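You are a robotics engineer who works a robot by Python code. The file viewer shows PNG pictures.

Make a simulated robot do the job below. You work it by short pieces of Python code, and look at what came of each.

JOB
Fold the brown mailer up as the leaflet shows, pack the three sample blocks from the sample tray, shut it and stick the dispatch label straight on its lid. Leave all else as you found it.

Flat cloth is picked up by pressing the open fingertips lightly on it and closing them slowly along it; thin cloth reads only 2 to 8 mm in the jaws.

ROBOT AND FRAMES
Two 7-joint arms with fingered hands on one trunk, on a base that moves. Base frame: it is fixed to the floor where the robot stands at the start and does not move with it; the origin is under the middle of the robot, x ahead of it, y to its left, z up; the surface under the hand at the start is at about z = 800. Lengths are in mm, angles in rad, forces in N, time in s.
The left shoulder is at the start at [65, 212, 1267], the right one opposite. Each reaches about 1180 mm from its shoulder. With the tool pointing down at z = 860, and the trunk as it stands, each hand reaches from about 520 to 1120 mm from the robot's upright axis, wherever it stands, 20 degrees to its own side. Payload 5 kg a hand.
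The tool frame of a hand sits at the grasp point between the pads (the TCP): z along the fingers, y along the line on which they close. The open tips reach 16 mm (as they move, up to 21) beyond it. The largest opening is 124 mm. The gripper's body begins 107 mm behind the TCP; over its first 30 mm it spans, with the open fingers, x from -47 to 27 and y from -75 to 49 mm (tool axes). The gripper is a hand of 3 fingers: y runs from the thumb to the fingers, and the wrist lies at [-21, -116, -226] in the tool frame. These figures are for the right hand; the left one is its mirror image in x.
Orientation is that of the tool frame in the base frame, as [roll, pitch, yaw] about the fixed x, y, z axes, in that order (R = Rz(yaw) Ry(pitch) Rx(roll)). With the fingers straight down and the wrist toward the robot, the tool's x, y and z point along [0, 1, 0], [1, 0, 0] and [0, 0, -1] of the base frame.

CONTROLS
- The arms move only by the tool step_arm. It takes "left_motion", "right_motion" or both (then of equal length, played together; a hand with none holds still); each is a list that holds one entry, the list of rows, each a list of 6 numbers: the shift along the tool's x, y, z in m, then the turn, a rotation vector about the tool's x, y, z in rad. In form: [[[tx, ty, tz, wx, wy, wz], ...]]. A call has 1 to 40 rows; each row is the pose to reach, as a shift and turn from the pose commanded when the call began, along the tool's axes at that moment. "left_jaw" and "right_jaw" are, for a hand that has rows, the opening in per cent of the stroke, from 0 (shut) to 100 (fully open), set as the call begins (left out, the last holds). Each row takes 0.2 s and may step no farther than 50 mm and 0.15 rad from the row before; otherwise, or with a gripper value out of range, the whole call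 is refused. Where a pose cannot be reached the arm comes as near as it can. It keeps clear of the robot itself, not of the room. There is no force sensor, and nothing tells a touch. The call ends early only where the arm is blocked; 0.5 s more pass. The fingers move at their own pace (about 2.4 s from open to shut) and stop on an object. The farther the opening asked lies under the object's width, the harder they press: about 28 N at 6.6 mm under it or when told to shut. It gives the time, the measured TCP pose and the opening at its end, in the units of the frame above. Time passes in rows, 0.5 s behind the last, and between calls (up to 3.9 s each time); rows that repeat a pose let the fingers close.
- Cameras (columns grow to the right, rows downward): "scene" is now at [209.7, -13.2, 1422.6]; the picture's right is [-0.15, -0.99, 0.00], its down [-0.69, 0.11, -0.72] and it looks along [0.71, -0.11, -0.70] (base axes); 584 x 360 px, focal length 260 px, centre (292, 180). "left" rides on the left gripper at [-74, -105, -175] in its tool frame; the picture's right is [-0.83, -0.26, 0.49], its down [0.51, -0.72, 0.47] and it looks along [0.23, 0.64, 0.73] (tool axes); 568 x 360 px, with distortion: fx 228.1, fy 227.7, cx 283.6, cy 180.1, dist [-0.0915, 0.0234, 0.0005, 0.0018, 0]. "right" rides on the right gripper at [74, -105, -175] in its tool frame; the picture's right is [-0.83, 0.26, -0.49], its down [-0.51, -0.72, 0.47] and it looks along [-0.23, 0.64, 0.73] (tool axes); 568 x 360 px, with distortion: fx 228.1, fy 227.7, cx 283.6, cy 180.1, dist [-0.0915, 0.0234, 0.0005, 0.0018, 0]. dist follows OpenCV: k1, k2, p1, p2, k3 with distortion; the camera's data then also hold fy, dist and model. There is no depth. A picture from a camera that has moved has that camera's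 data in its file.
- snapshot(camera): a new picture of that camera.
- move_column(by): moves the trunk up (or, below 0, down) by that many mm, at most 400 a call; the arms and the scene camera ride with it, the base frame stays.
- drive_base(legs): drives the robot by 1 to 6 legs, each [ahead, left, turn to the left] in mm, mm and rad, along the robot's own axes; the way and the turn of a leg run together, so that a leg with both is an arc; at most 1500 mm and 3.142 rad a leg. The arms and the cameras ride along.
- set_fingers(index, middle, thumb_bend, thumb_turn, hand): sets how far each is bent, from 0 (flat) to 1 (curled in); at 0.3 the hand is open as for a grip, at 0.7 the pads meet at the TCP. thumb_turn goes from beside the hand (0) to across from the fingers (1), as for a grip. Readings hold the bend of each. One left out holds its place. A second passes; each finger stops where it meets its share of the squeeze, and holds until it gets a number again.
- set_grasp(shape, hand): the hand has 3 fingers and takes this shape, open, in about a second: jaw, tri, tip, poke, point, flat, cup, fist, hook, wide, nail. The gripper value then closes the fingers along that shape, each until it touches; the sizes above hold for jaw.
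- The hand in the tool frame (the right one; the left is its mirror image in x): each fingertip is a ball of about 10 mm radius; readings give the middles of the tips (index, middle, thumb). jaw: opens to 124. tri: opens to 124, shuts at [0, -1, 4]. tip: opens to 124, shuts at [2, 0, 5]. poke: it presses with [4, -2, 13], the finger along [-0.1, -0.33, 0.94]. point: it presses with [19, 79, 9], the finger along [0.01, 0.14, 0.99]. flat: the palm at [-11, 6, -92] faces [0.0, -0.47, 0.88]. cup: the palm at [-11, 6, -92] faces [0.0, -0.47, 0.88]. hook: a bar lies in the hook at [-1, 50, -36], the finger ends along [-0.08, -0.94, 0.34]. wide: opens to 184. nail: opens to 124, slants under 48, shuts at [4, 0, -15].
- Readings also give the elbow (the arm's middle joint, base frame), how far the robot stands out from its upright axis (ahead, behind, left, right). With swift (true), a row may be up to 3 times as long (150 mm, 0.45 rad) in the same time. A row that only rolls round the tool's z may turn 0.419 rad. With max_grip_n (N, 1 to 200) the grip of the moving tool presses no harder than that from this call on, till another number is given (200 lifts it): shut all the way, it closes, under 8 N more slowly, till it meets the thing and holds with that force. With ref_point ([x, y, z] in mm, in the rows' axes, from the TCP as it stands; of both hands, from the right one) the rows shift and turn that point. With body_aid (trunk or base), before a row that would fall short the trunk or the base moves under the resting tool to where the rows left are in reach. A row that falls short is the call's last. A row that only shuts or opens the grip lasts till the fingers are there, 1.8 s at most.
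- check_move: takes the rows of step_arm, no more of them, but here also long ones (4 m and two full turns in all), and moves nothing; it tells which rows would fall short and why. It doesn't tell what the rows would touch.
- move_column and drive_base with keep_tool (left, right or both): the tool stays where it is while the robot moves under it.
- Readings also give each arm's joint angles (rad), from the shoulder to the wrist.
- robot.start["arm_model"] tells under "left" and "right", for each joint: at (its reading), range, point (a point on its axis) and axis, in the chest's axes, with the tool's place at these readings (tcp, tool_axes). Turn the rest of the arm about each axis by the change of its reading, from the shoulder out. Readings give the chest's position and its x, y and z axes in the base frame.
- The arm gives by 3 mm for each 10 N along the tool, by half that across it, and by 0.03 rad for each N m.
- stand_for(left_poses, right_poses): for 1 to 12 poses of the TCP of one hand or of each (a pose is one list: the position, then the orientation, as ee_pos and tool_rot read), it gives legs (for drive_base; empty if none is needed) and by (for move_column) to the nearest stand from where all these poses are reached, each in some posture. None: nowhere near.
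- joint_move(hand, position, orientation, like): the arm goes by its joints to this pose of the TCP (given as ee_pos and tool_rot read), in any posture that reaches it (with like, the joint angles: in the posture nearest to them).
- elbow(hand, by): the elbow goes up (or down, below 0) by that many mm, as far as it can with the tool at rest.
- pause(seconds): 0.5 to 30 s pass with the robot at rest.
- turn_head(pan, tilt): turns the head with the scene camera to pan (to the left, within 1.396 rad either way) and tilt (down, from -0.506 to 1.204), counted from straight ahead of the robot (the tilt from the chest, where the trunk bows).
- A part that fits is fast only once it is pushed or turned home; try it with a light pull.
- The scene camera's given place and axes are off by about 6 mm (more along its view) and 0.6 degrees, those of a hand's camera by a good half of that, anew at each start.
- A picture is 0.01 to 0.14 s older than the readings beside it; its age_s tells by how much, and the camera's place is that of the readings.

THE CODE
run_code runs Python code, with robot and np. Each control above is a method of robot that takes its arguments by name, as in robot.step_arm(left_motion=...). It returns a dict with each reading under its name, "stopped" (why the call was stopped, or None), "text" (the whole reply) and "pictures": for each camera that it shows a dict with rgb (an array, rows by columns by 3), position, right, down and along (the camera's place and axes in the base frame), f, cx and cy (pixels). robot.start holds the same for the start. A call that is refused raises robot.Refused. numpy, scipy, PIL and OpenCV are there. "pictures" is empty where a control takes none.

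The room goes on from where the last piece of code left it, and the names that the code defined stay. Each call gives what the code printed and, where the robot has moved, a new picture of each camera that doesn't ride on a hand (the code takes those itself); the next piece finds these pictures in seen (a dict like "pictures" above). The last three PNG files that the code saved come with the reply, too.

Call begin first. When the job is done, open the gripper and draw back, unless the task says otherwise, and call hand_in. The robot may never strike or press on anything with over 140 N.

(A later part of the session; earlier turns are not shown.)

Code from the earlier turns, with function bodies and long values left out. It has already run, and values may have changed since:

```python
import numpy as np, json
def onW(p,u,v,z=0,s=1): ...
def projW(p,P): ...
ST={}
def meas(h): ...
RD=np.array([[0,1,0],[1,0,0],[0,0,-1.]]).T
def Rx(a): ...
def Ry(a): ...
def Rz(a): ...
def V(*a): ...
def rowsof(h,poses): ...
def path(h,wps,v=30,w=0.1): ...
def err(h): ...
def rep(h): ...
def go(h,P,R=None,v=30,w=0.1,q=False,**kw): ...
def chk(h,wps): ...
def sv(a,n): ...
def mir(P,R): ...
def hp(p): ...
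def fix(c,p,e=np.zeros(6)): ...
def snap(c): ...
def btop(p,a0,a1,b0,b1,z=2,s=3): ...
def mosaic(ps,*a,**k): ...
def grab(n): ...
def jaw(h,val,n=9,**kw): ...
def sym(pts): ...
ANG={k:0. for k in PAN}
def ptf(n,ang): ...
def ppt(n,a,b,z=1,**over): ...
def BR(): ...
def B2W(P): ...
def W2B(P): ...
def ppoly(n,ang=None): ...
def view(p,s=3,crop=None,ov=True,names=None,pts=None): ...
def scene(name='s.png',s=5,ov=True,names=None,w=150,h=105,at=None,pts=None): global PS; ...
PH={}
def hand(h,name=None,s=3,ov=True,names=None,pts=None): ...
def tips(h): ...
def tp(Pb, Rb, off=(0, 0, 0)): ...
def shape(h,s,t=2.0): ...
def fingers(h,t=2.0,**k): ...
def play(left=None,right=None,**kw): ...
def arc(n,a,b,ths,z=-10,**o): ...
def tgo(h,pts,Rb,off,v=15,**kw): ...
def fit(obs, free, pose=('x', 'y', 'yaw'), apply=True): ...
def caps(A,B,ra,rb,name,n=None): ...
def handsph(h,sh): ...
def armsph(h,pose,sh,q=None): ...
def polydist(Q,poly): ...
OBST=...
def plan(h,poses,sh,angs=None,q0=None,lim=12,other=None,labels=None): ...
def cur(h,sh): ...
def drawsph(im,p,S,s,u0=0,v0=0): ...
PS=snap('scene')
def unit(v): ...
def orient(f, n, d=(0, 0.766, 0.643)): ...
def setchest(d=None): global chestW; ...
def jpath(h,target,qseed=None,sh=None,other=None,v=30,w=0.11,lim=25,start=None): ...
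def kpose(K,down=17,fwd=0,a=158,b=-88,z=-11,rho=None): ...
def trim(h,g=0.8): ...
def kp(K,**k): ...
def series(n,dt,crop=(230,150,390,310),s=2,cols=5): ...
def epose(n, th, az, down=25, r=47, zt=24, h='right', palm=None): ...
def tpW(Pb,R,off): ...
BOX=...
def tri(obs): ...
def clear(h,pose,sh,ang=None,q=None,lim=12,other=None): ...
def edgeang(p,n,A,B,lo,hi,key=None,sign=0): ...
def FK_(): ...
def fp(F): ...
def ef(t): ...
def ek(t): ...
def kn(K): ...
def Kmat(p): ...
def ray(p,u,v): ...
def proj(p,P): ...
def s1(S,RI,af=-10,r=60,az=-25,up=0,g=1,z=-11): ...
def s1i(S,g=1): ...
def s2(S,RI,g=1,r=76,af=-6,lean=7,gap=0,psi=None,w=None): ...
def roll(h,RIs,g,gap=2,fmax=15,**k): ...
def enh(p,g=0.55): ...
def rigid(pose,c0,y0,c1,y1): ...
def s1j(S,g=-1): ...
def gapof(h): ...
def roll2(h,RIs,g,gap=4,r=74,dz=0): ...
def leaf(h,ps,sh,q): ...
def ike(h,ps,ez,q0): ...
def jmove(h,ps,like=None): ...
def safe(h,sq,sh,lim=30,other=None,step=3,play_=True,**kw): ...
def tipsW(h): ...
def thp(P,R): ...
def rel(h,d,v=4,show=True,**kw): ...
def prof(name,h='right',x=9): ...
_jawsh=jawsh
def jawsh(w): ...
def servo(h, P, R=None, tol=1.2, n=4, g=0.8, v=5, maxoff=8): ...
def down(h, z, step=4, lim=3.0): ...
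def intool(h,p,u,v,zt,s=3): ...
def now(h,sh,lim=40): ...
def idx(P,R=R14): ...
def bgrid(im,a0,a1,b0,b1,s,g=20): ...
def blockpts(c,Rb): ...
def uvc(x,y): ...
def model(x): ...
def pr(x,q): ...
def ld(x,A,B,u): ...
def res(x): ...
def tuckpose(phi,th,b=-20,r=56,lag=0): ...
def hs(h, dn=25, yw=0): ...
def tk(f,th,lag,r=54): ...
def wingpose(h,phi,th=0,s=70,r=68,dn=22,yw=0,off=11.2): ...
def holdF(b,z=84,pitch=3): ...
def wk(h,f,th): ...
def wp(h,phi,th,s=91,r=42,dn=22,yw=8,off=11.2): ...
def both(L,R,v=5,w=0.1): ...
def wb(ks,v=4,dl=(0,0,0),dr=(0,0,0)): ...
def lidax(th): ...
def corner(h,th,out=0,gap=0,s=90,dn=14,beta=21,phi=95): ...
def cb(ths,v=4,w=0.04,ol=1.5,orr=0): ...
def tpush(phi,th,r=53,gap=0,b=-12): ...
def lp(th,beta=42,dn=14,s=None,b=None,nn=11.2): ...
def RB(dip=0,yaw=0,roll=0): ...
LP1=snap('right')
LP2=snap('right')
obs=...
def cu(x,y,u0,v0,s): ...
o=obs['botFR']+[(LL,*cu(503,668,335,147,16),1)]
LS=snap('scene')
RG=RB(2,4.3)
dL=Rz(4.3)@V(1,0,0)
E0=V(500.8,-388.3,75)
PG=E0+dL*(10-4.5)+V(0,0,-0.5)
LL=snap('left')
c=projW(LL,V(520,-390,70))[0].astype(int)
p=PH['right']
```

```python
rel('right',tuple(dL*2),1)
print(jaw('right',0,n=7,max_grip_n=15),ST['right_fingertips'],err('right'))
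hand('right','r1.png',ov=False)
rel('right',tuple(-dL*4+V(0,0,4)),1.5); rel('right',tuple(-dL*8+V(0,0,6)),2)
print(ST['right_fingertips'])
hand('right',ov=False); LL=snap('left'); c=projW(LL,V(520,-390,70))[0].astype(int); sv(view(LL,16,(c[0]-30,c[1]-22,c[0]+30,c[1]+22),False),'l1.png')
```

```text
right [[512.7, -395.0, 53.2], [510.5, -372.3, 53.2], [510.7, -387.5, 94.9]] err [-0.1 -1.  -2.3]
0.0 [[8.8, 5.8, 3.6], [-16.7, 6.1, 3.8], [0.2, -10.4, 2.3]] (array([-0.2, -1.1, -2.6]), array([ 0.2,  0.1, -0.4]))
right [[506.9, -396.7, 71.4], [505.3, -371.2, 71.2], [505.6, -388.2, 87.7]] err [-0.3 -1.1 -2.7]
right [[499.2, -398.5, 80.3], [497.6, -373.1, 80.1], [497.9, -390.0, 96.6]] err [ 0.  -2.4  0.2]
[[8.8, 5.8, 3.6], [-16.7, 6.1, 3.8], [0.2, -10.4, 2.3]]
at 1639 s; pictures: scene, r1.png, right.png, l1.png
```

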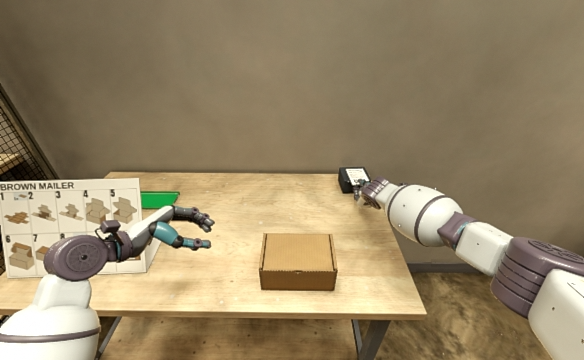

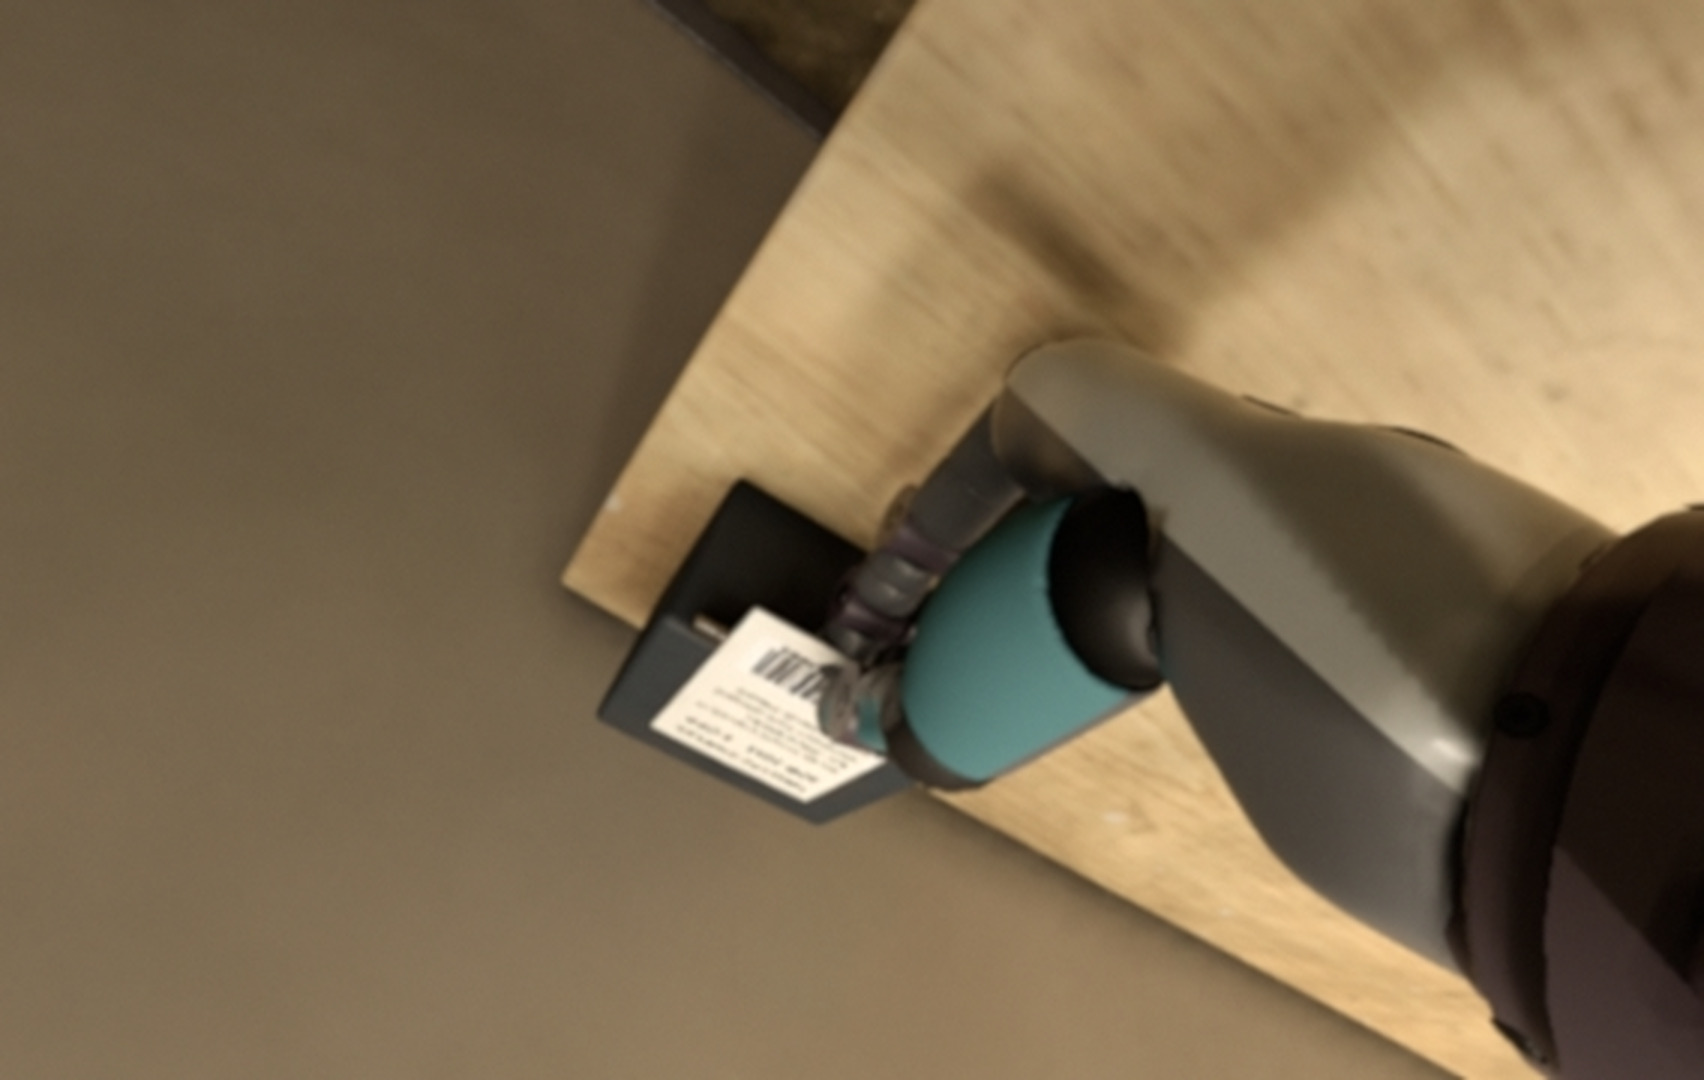

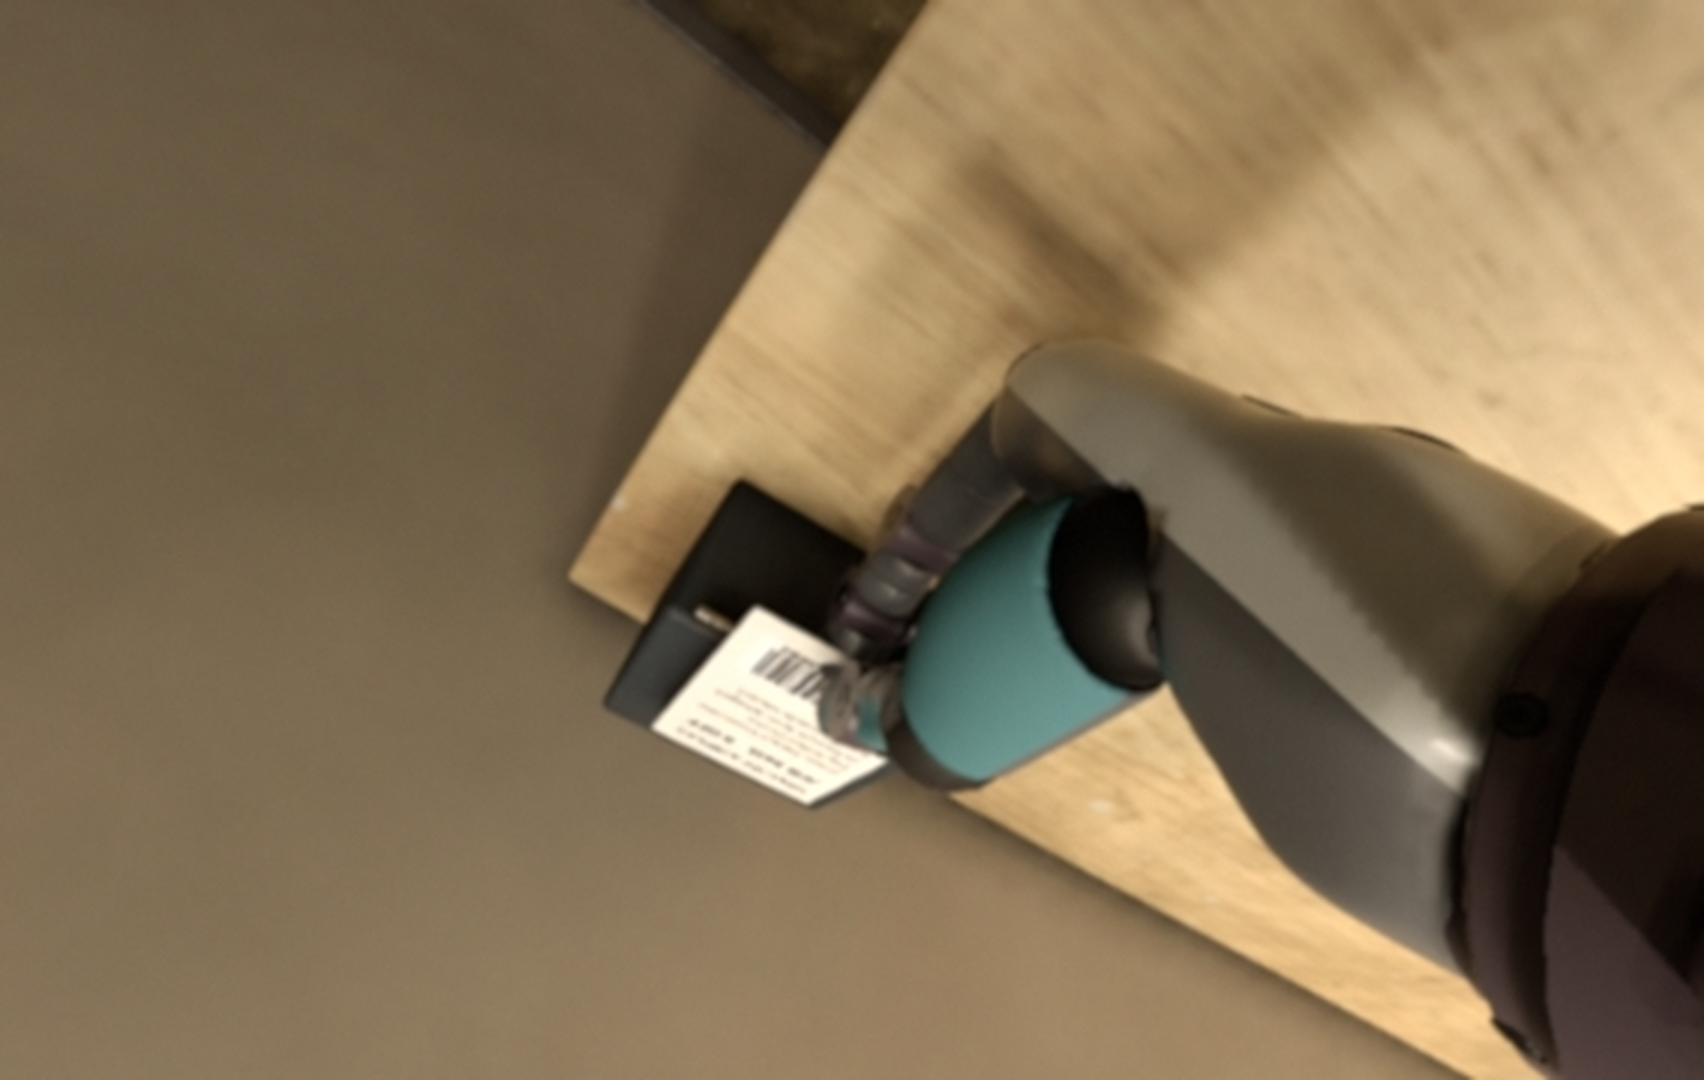

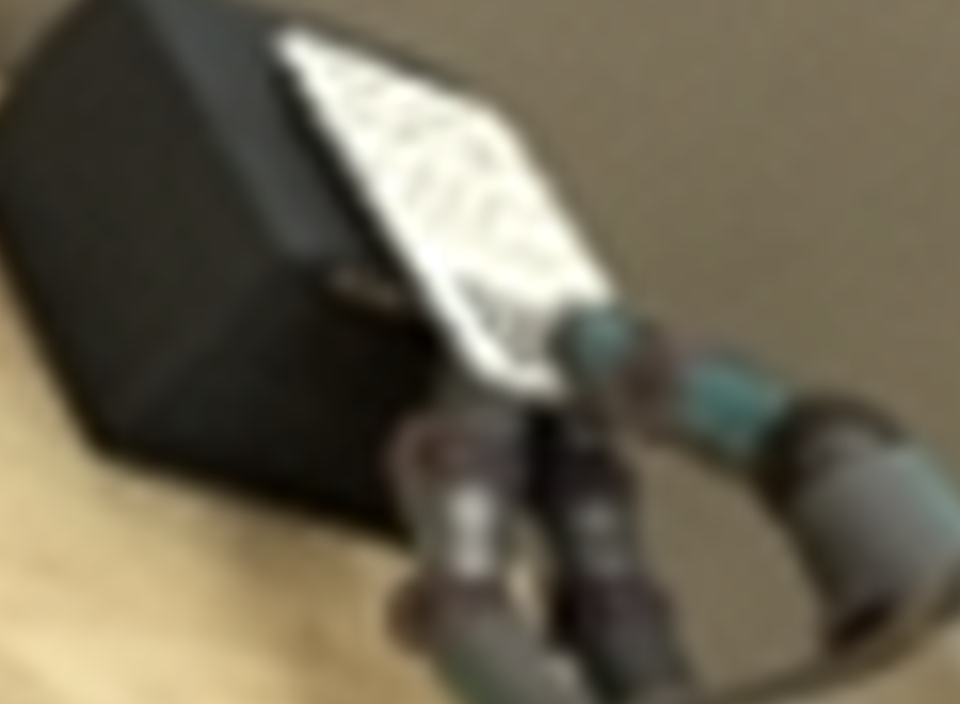

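```python
rel('right',tuple(-dL*25+V(0,0,30)),6,show=False)
ok=safe('right',path('right',[(V(380,-370,190),RB(8)),(V(130,-330,200),RB(12)),(V(75,-300,200),RB(15))],v=16,w=0.06),'shut',lim=25,other=cur('left',jawsh(45)))
RLP=Ry(-12)@Rx(16)@Rz(-90)@RD; print((np.array(ST['left_fingertips'])@RLP.T).round(1))
IL=np.array(ST['left_fingertips'][0])
def lidx(P,R=None): return tp(P,RLP if R is None else R,IL)
plan('left',[lidx((60,60,230)),lidx((47,-19,200)),lidx((47,-19,117))],jawsh(45),lim=15)
sq=jpath('left',lidx((60,20,215)),sh=jawsh(45),other=cur('right','shut'),lim=40); print(np.round([s[0] for s in sq[::3]]).tolist())
print(robot.check_move(left_motion=rowsof('left',sq[:40]))['text'][:100])
```

```text
right P [  78.2 -301.6  199. ] err [ 3.2 -1.6 -1. ] [ 0.  -0.1  0.2] w 0.0 q [1.234, 0.963, -1.321, 2.304, 0.497, -1.426, -1.806]
elbow [-261. -695.  372.]
[[ -5.  -30.  -14.9]
 [ 17.9 -29.1  -9.6]
 [ -1.3  33.1   4.8]]
0 e0 [ 1.2  0.4 -0.6  1.6  1.  -1.7 -0.8] el [-147.  251.  276.] 
1 e0 [ 1.2  0.3 -0.7  1.6  0.9 -1.7 -0.8] el [-142.  204.  260.] 
2 e0 [ 1.1  0.3 -0.7  1.6  0.9 -1.6 -0.8] el [-169.  208.  228.] L/idx3:2 K/mid3:7 L/mid3:7 K/idx3:13
jpath 21 rows [ 0.3  0.4  0.2  2.1  1.1 -1.2  0.7] -> [ 1.2  0.3 -0.7  1.6  1.  -1.7 -0.8]
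[[78.0, 91.0, 225.0], [98.0, 40.0, 213.0], [114.0, -3.0, 206.0], [129.0, -35.0, 203.0], [143.0, -57.0, 204.0], [159.0, -70.0, 209.0], [177.0, -75.0, 219.0]]
every row is in reach
left fingertips at the last pose, as now bent (base frame): [[942.0, 131.0, 10
at 1647 s; pictures: scene
```

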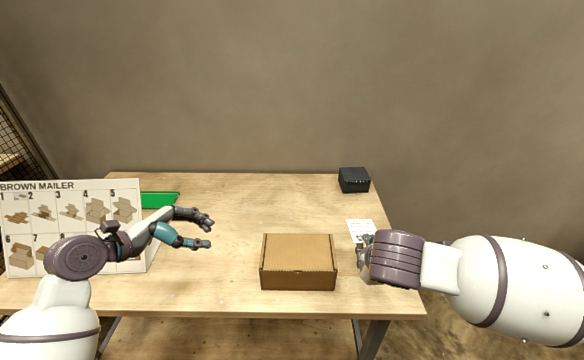

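```python
print(BOX, ANG)
print(rep('left'), rep('right'))
```

```text
{'c': array([ 125., -125.,    0.]), 'yaw': 0.0} {'base': 0.0, 'F': np.float64(88.11894811219153), 'K': 89.5, 'L': 92.5, 'T': 88, 'eFl': 90, 'eKl': 90, 'Wl': 91, 'Sl': 90, 'Rl': 90, 'Il': 90, 'eFr': 90, 'eKr': 90, 'Wr': 91, 'Sr': 90, 'Rr': 90, 'Ir': 90}
left P [ 68.9 109.4 230.5] err [-1.1 -0.6  0.5] [-0.   0.1  0.3] w 44.1 q [0.326, 0.412, 0.19, 2.087, 1.107, -1.168, 0.679]
right P [  78.2 -301.6  199. ] err [ 3.2 -1.6 -1. ] [ 0.  -0.1  0.2] w 0.0 q [1.234, 0.963, -1.321, 2.304, 0.497, -1.426, -1.806]
None None
at 1647 s; pictures: none, as the robot has not moved
```

```python
print(len(sq), sq[0][0], sq[-1][0])
play(left=sq); rep('left'); print(tips('left').round(1))
hand('left','l.png',3); scene('s.png',5)
hand('right','r.png',3,ov=False)
```

```text
21 [ 78.2  90.6 224.7] [190.  -75.  229.9]
left P [189.2 -75.6 229. ] err [-0.8 -0.6 -0.9] [-0.1  0.  -0.1] w 44.1 q [1.241, 0.382, -0.789, 1.606, 1.054, -1.62, -0.747]
[[ 59.1  19.4 214.2]
 [ 82.   20.3 219.4]
 [ 63.   82.6 233.8]]
at 1652 s; pictures: scene, l.png, s.png, r.png
```

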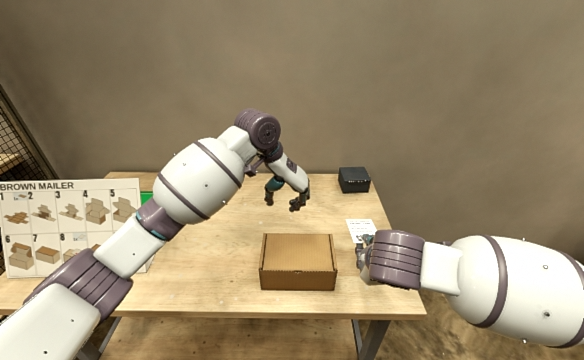

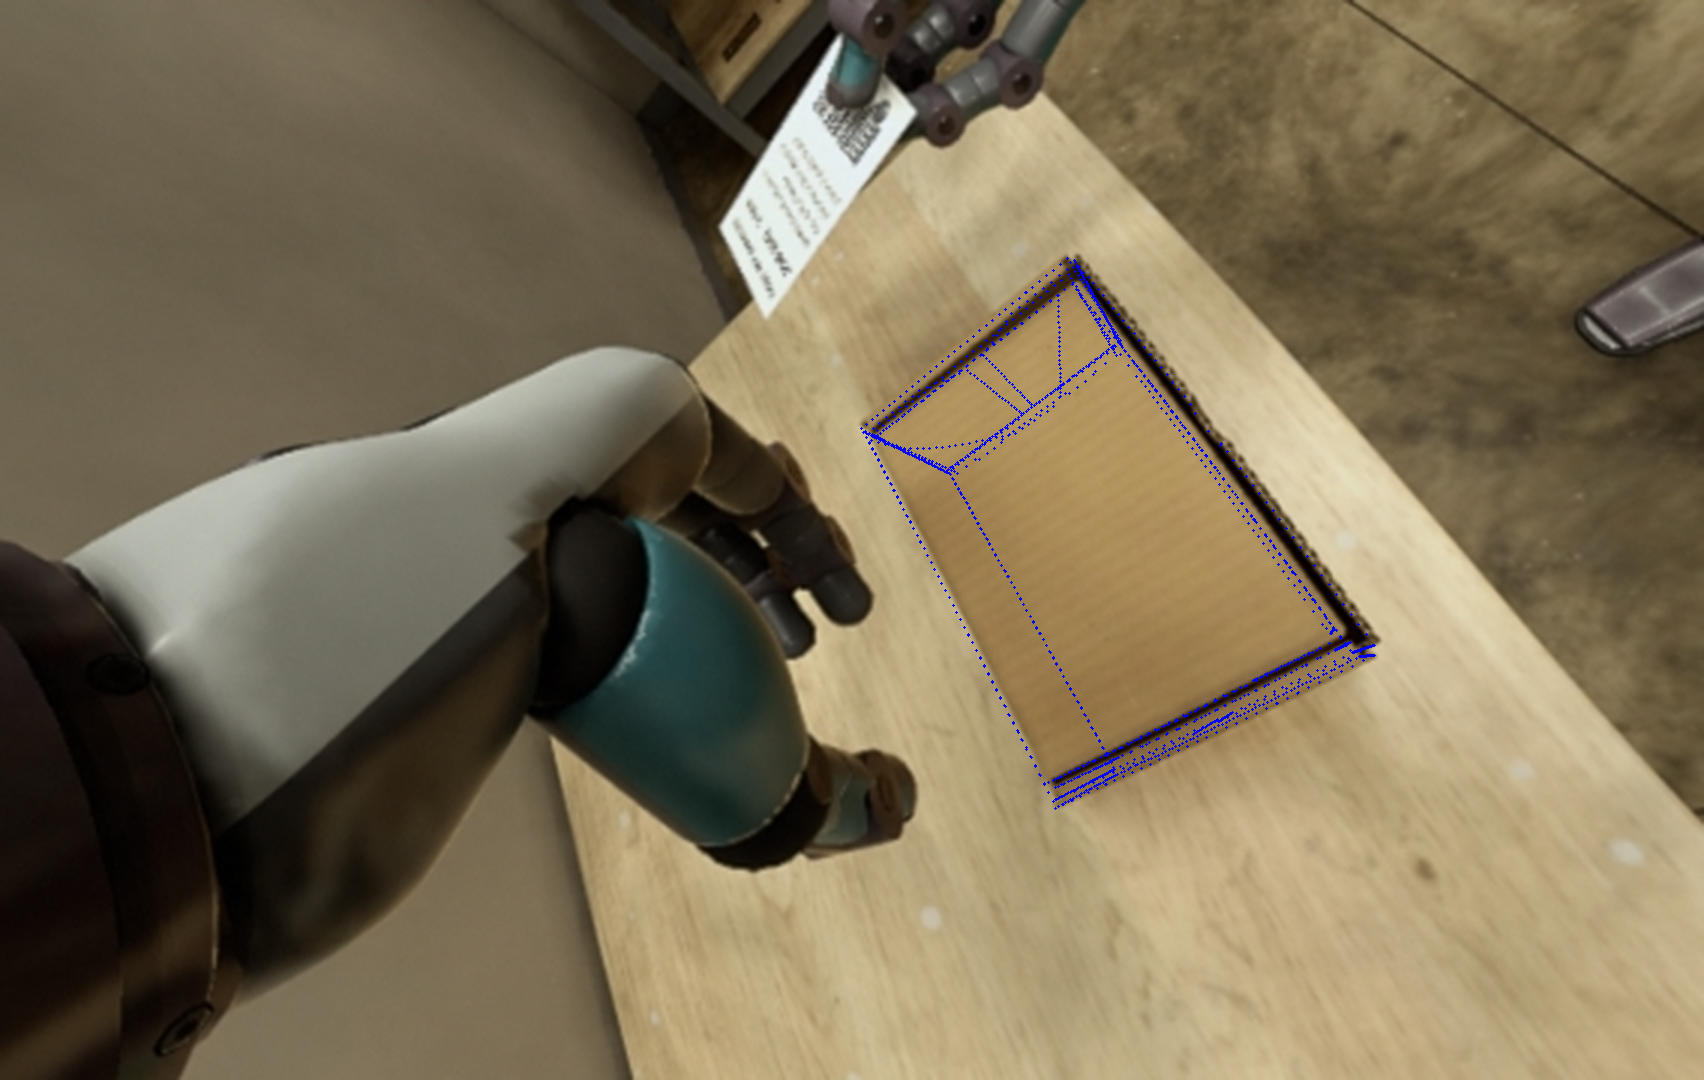

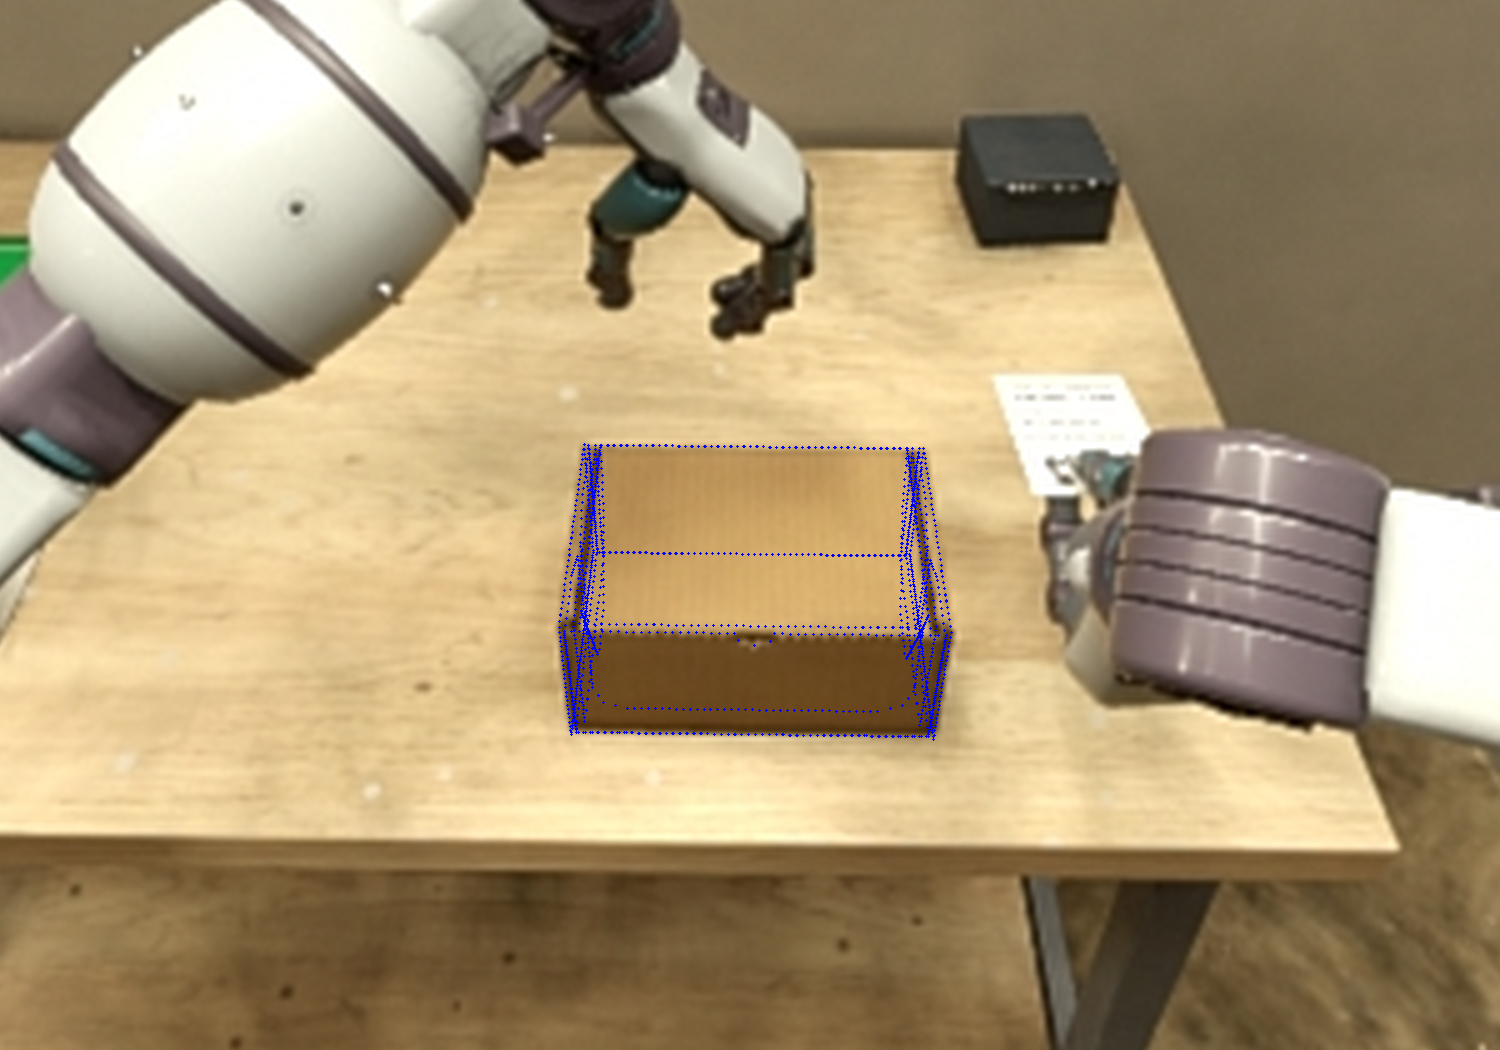

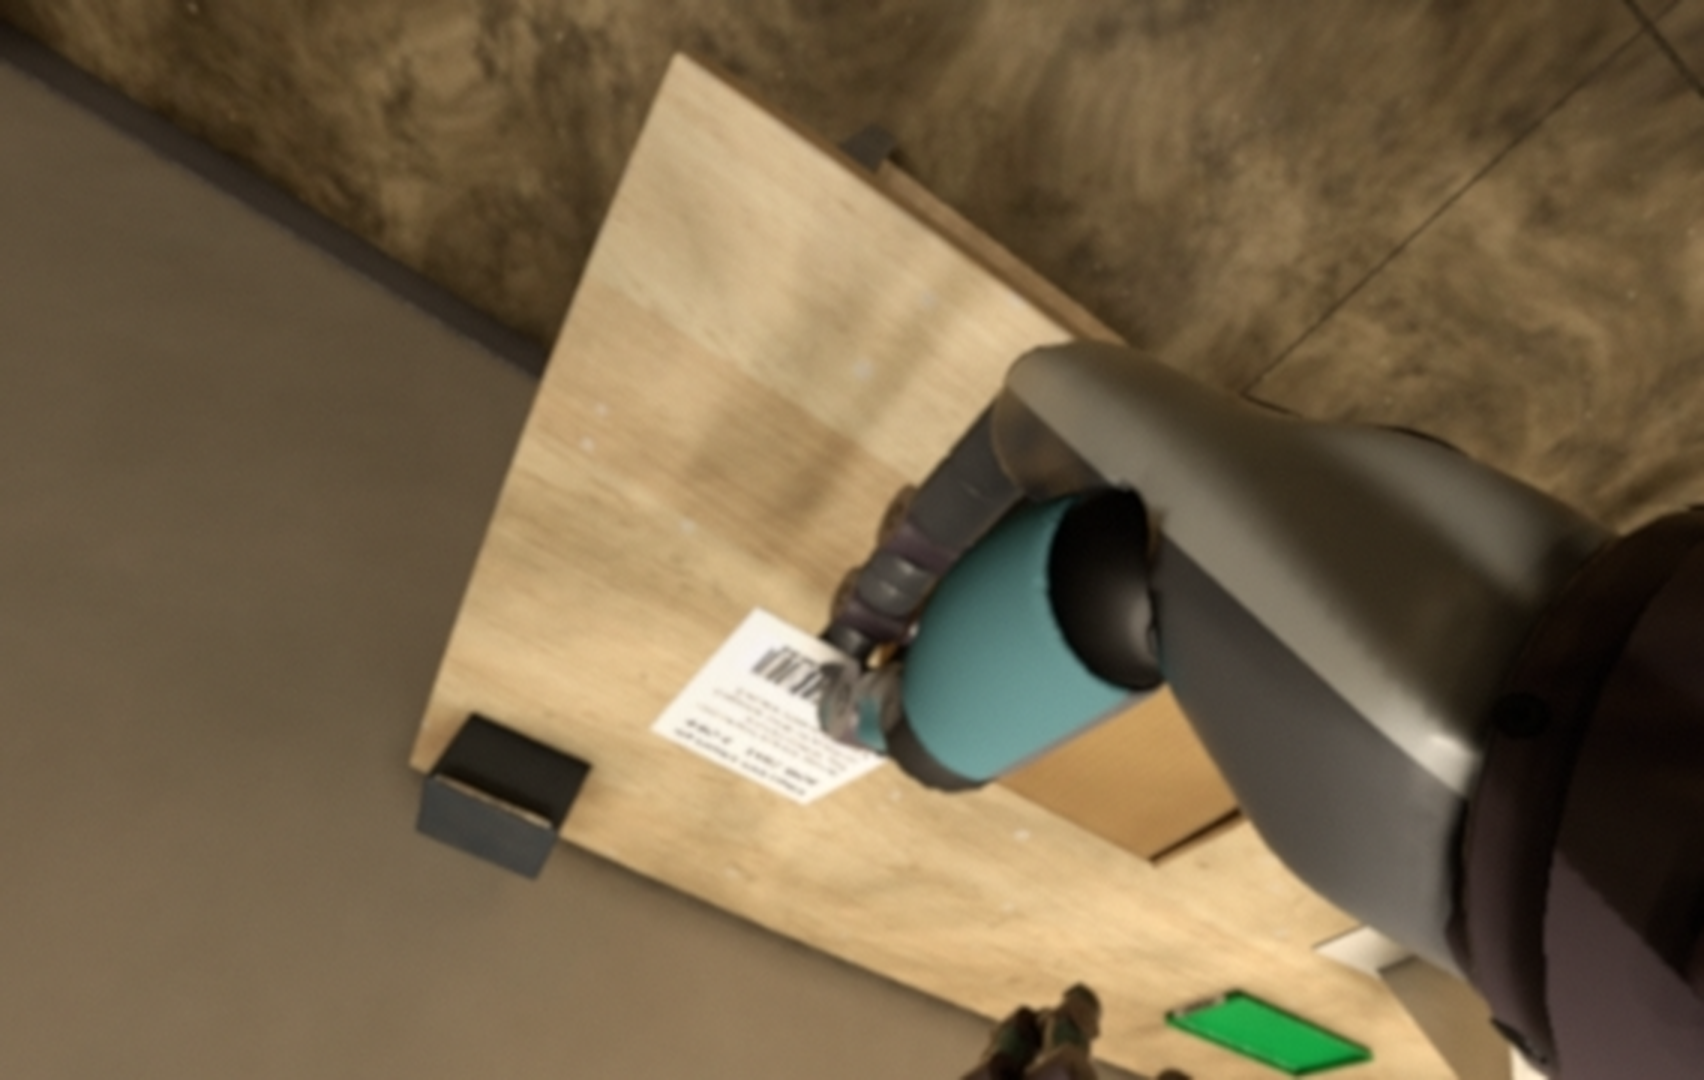

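```python
pl,pr=PH['left'],PH['right']; u0,v0,s=PS['crop']
def sc(u,v): return (PS,u+u0*s,v+v0*s,s)
FR=tri([(pl,720,228,3),(pr,651,727,3)]); FL=tri([(pl,767,319,3),(pr,803,803,3)])
FR2=tri([(pl,720,228,3),(pr,651,727,3),sc(1120,376)]); FL2=tri([(pl,767,319,3),(pr,803,803,3),sc(993,375)])
NL=tri([(pl,917,111,3),sc(1033,494)])
P,R=meas('right')
for n,X in (('FR',FR),('FL',FL),('FR2',FR2),('FL2',FL2),('NL',NL)): print(n,X.round(1),((X-P)@R).round(1))
print(np.linalg.norm(FR-FL),np.linalg.norm(FL2-NL))
im=btop(pl,-100,100,-130,130,z=101,s=5); sv(bgrid(im,-100,100,-130,130,5),'t.png')
```

```text
FR [ 181.7 -340.8  178.6] [ 38.  -10.1 106.2]
FL [ 180.8 -266.5  178.6] [-36.4  -9.8 105.5]
FR2 [ 181.7 -341.3  178.7] [ 38.4 -10.2 106.2]
FL2 [ 180.9 -266.4  178.8] [-36.4 -10.1 105.7]
NL [  70.  -267.   201.7] [-36.1  -3.5  -7.4]
74.32582406872406 113.2545637381753
at 1652 s; pictures: t.png
```

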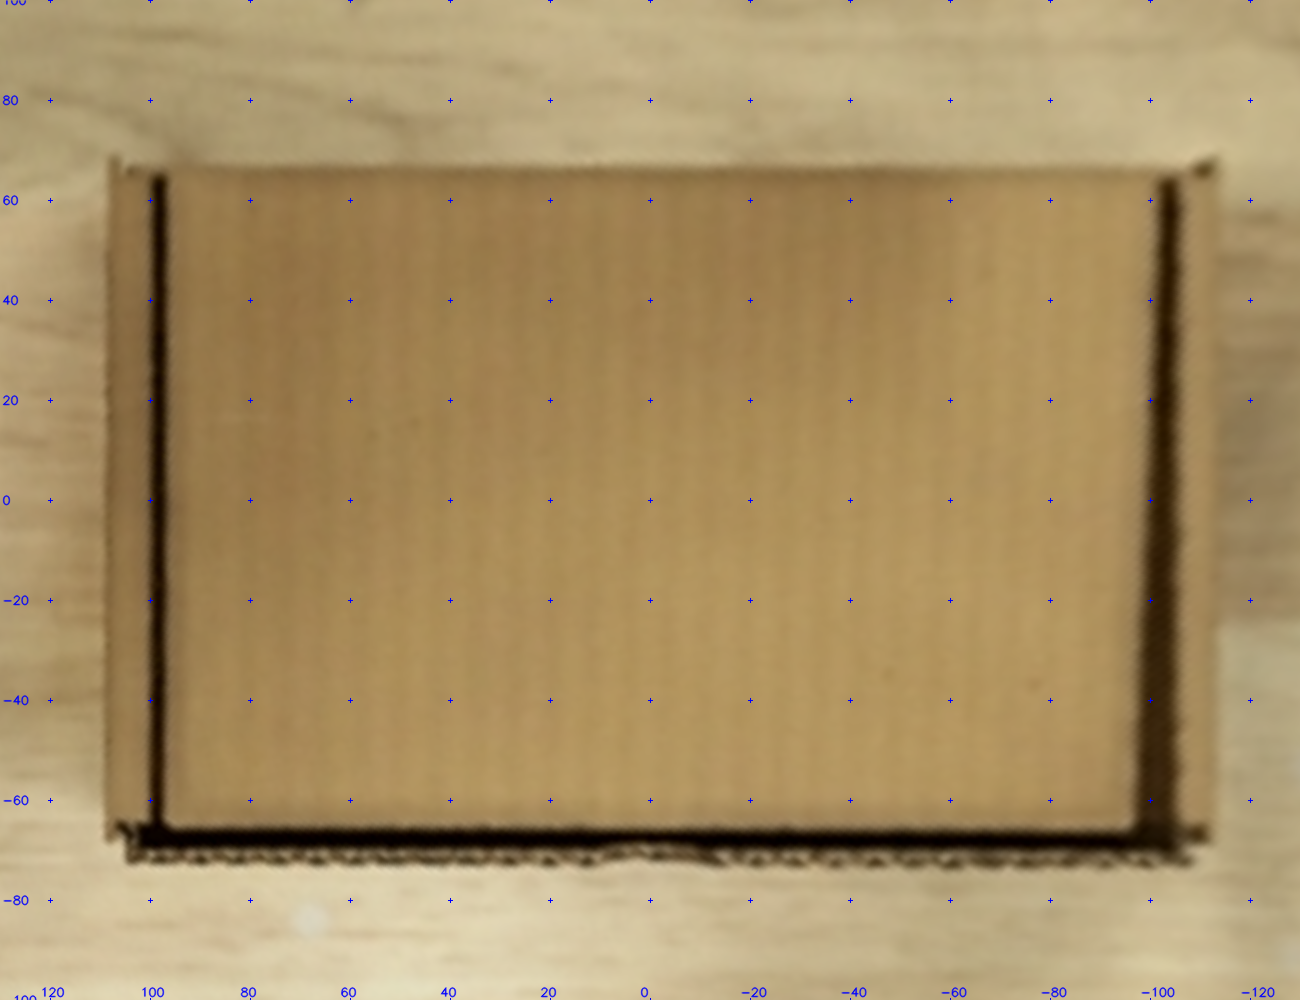

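```python
FC=V(0.8,-10,105.8)
def rlab(P,dip,yaw=0): 
    R=BR()@RB(dip,yaw); return (B2W(P)-R@FC,R)
print(_jawsh(0))
for d in (16,18,20,22,24,26):
    ps=rlab((56,-19,103),d); print(d,ps[0].round(1),W2B(ps[0]).round(1)); plan('right',[ps],'shut',lim=25)
```

```text
([(np.float64(10.0), np.float64(24.0), np.float64(-42.0)), (np.float64(9.0), np.float64(15.0), np.float64(-11.0)), (np.float64(8.0), np.float64(10.0), np.float64(5.0))], [(np.float64(-16.0), np.float64(45.0), np.float64(-37.0)), (np.float64(-16.0), np.float64(22.0), np.float64(-8.0)), (np.float64(-16.0), np.float64(10.0), np.float64(5.0))], [(np.float64(3.0), np.float64(-32.0), np.float64(-58.0)), (np.float64(1.0), np.float64(-22.0), np.float64(-18.0)), (np.float64(0.0), np.float64(-11.0), np.float64(4.0))])
16 [  76.5 -143.2  122.5] [-48.5 -18.2 122.5]
0 e0 [ 1.2  0.6 -1.4  2.1  0.3 -1.6 -1.7] el [-180. -559.  282.] L/mid2:-7 T/mid2:-7 F/mid2:-4 F/idx2:-3 L/idx3:0 T/idx3:0 L/th3:19
18 [  77.3 -143.2  126.2] [-47.7 -18.2 126.2]
0 e0 [ 1.2  0.6 -1.4  2.1  0.4 -1.6 -1.7] el [-176. -558.  287.] L/mid2:-3 T/mid2:-3 F/mid2:-2 F/idx2:1 L/idx3:4 T/idx2:4 L/th3:23
20 [  78.2 -143.2  129.8] [-46.8 -18.2 129.8]
0 e0 [ 1.2  0.6 -1.4  2.1  0.4 -1.6 -1.7] el [-172. -557.  292.] F/mid2:0 L/mid2:0 T/mid2:0 F/idx2:5 L/idx3:7 T/idx2:8
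22 [  79.2 -143.2  133.4] [-45.8 -18.2 133.4]
0 e0 [ 1.2  0.6 -1.4  2.1  0.5 -1.6 -1.7] el [-168. -557.  297.] F/mid2:2 L/mid2:4 T/mid2:4 F/idx2:10 L/idx3:11 T/idx3:13
24 [  80.3 -143.2  136.9] [-44.7 -18.2 136.9]
0 e0 [ 1.2  0.6 -1.4  2.1  0.6 -1.6 -1.7] el [-164. -555.  302.] F/mid2:5 L/mid2:8 T/mid2:8 F/idx2:14 L/idx3:14 T/idx3:17
26 [  81.5 -143.2  140.4] [-43.5 -18.2 140.4]
0 e0 [ 1.3  0.6 -1.4  2.1  0.6 -1.6 -1.7] el [-160. -554.  307.] F/mid2:9 L/mid2:12 T/mid2:12 F/idx2:18 L/idx3:18 T/idx2:21
at 1652 s; pictures: none, as the robot has not moved
```

```python
DIP=25
a=rlab((56,-19,150),DIP); b=rlab((56,-19,125),DIP)
sq=path('right',[a,b],v=15,w=0.06)
safe('right',sq,'shut',lim=15,other=cur('left',jawsh(44)))
servo('right',b[0],b[1])
hand('left','l.png',3,ov=False); hand('right','r.png',3,ov=False); scene('s.png',5,ov=False)
```

```text
right P [  81.3 -141.7  159.4] err [ 0.4  1.5 -1.2] [-0.2 -0.2 -0.3] w 0.0 q [1.269, 0.571, -1.354, 2.107, 0.602, -1.646, -1.735]
elbow [-154. -551.  312.]
right servo e [-0.8 -0.7 -0.3] off [-0.4 -1.5  1.2]
at 1656 s; pictures: scene, l.png, r.png, s.png
```

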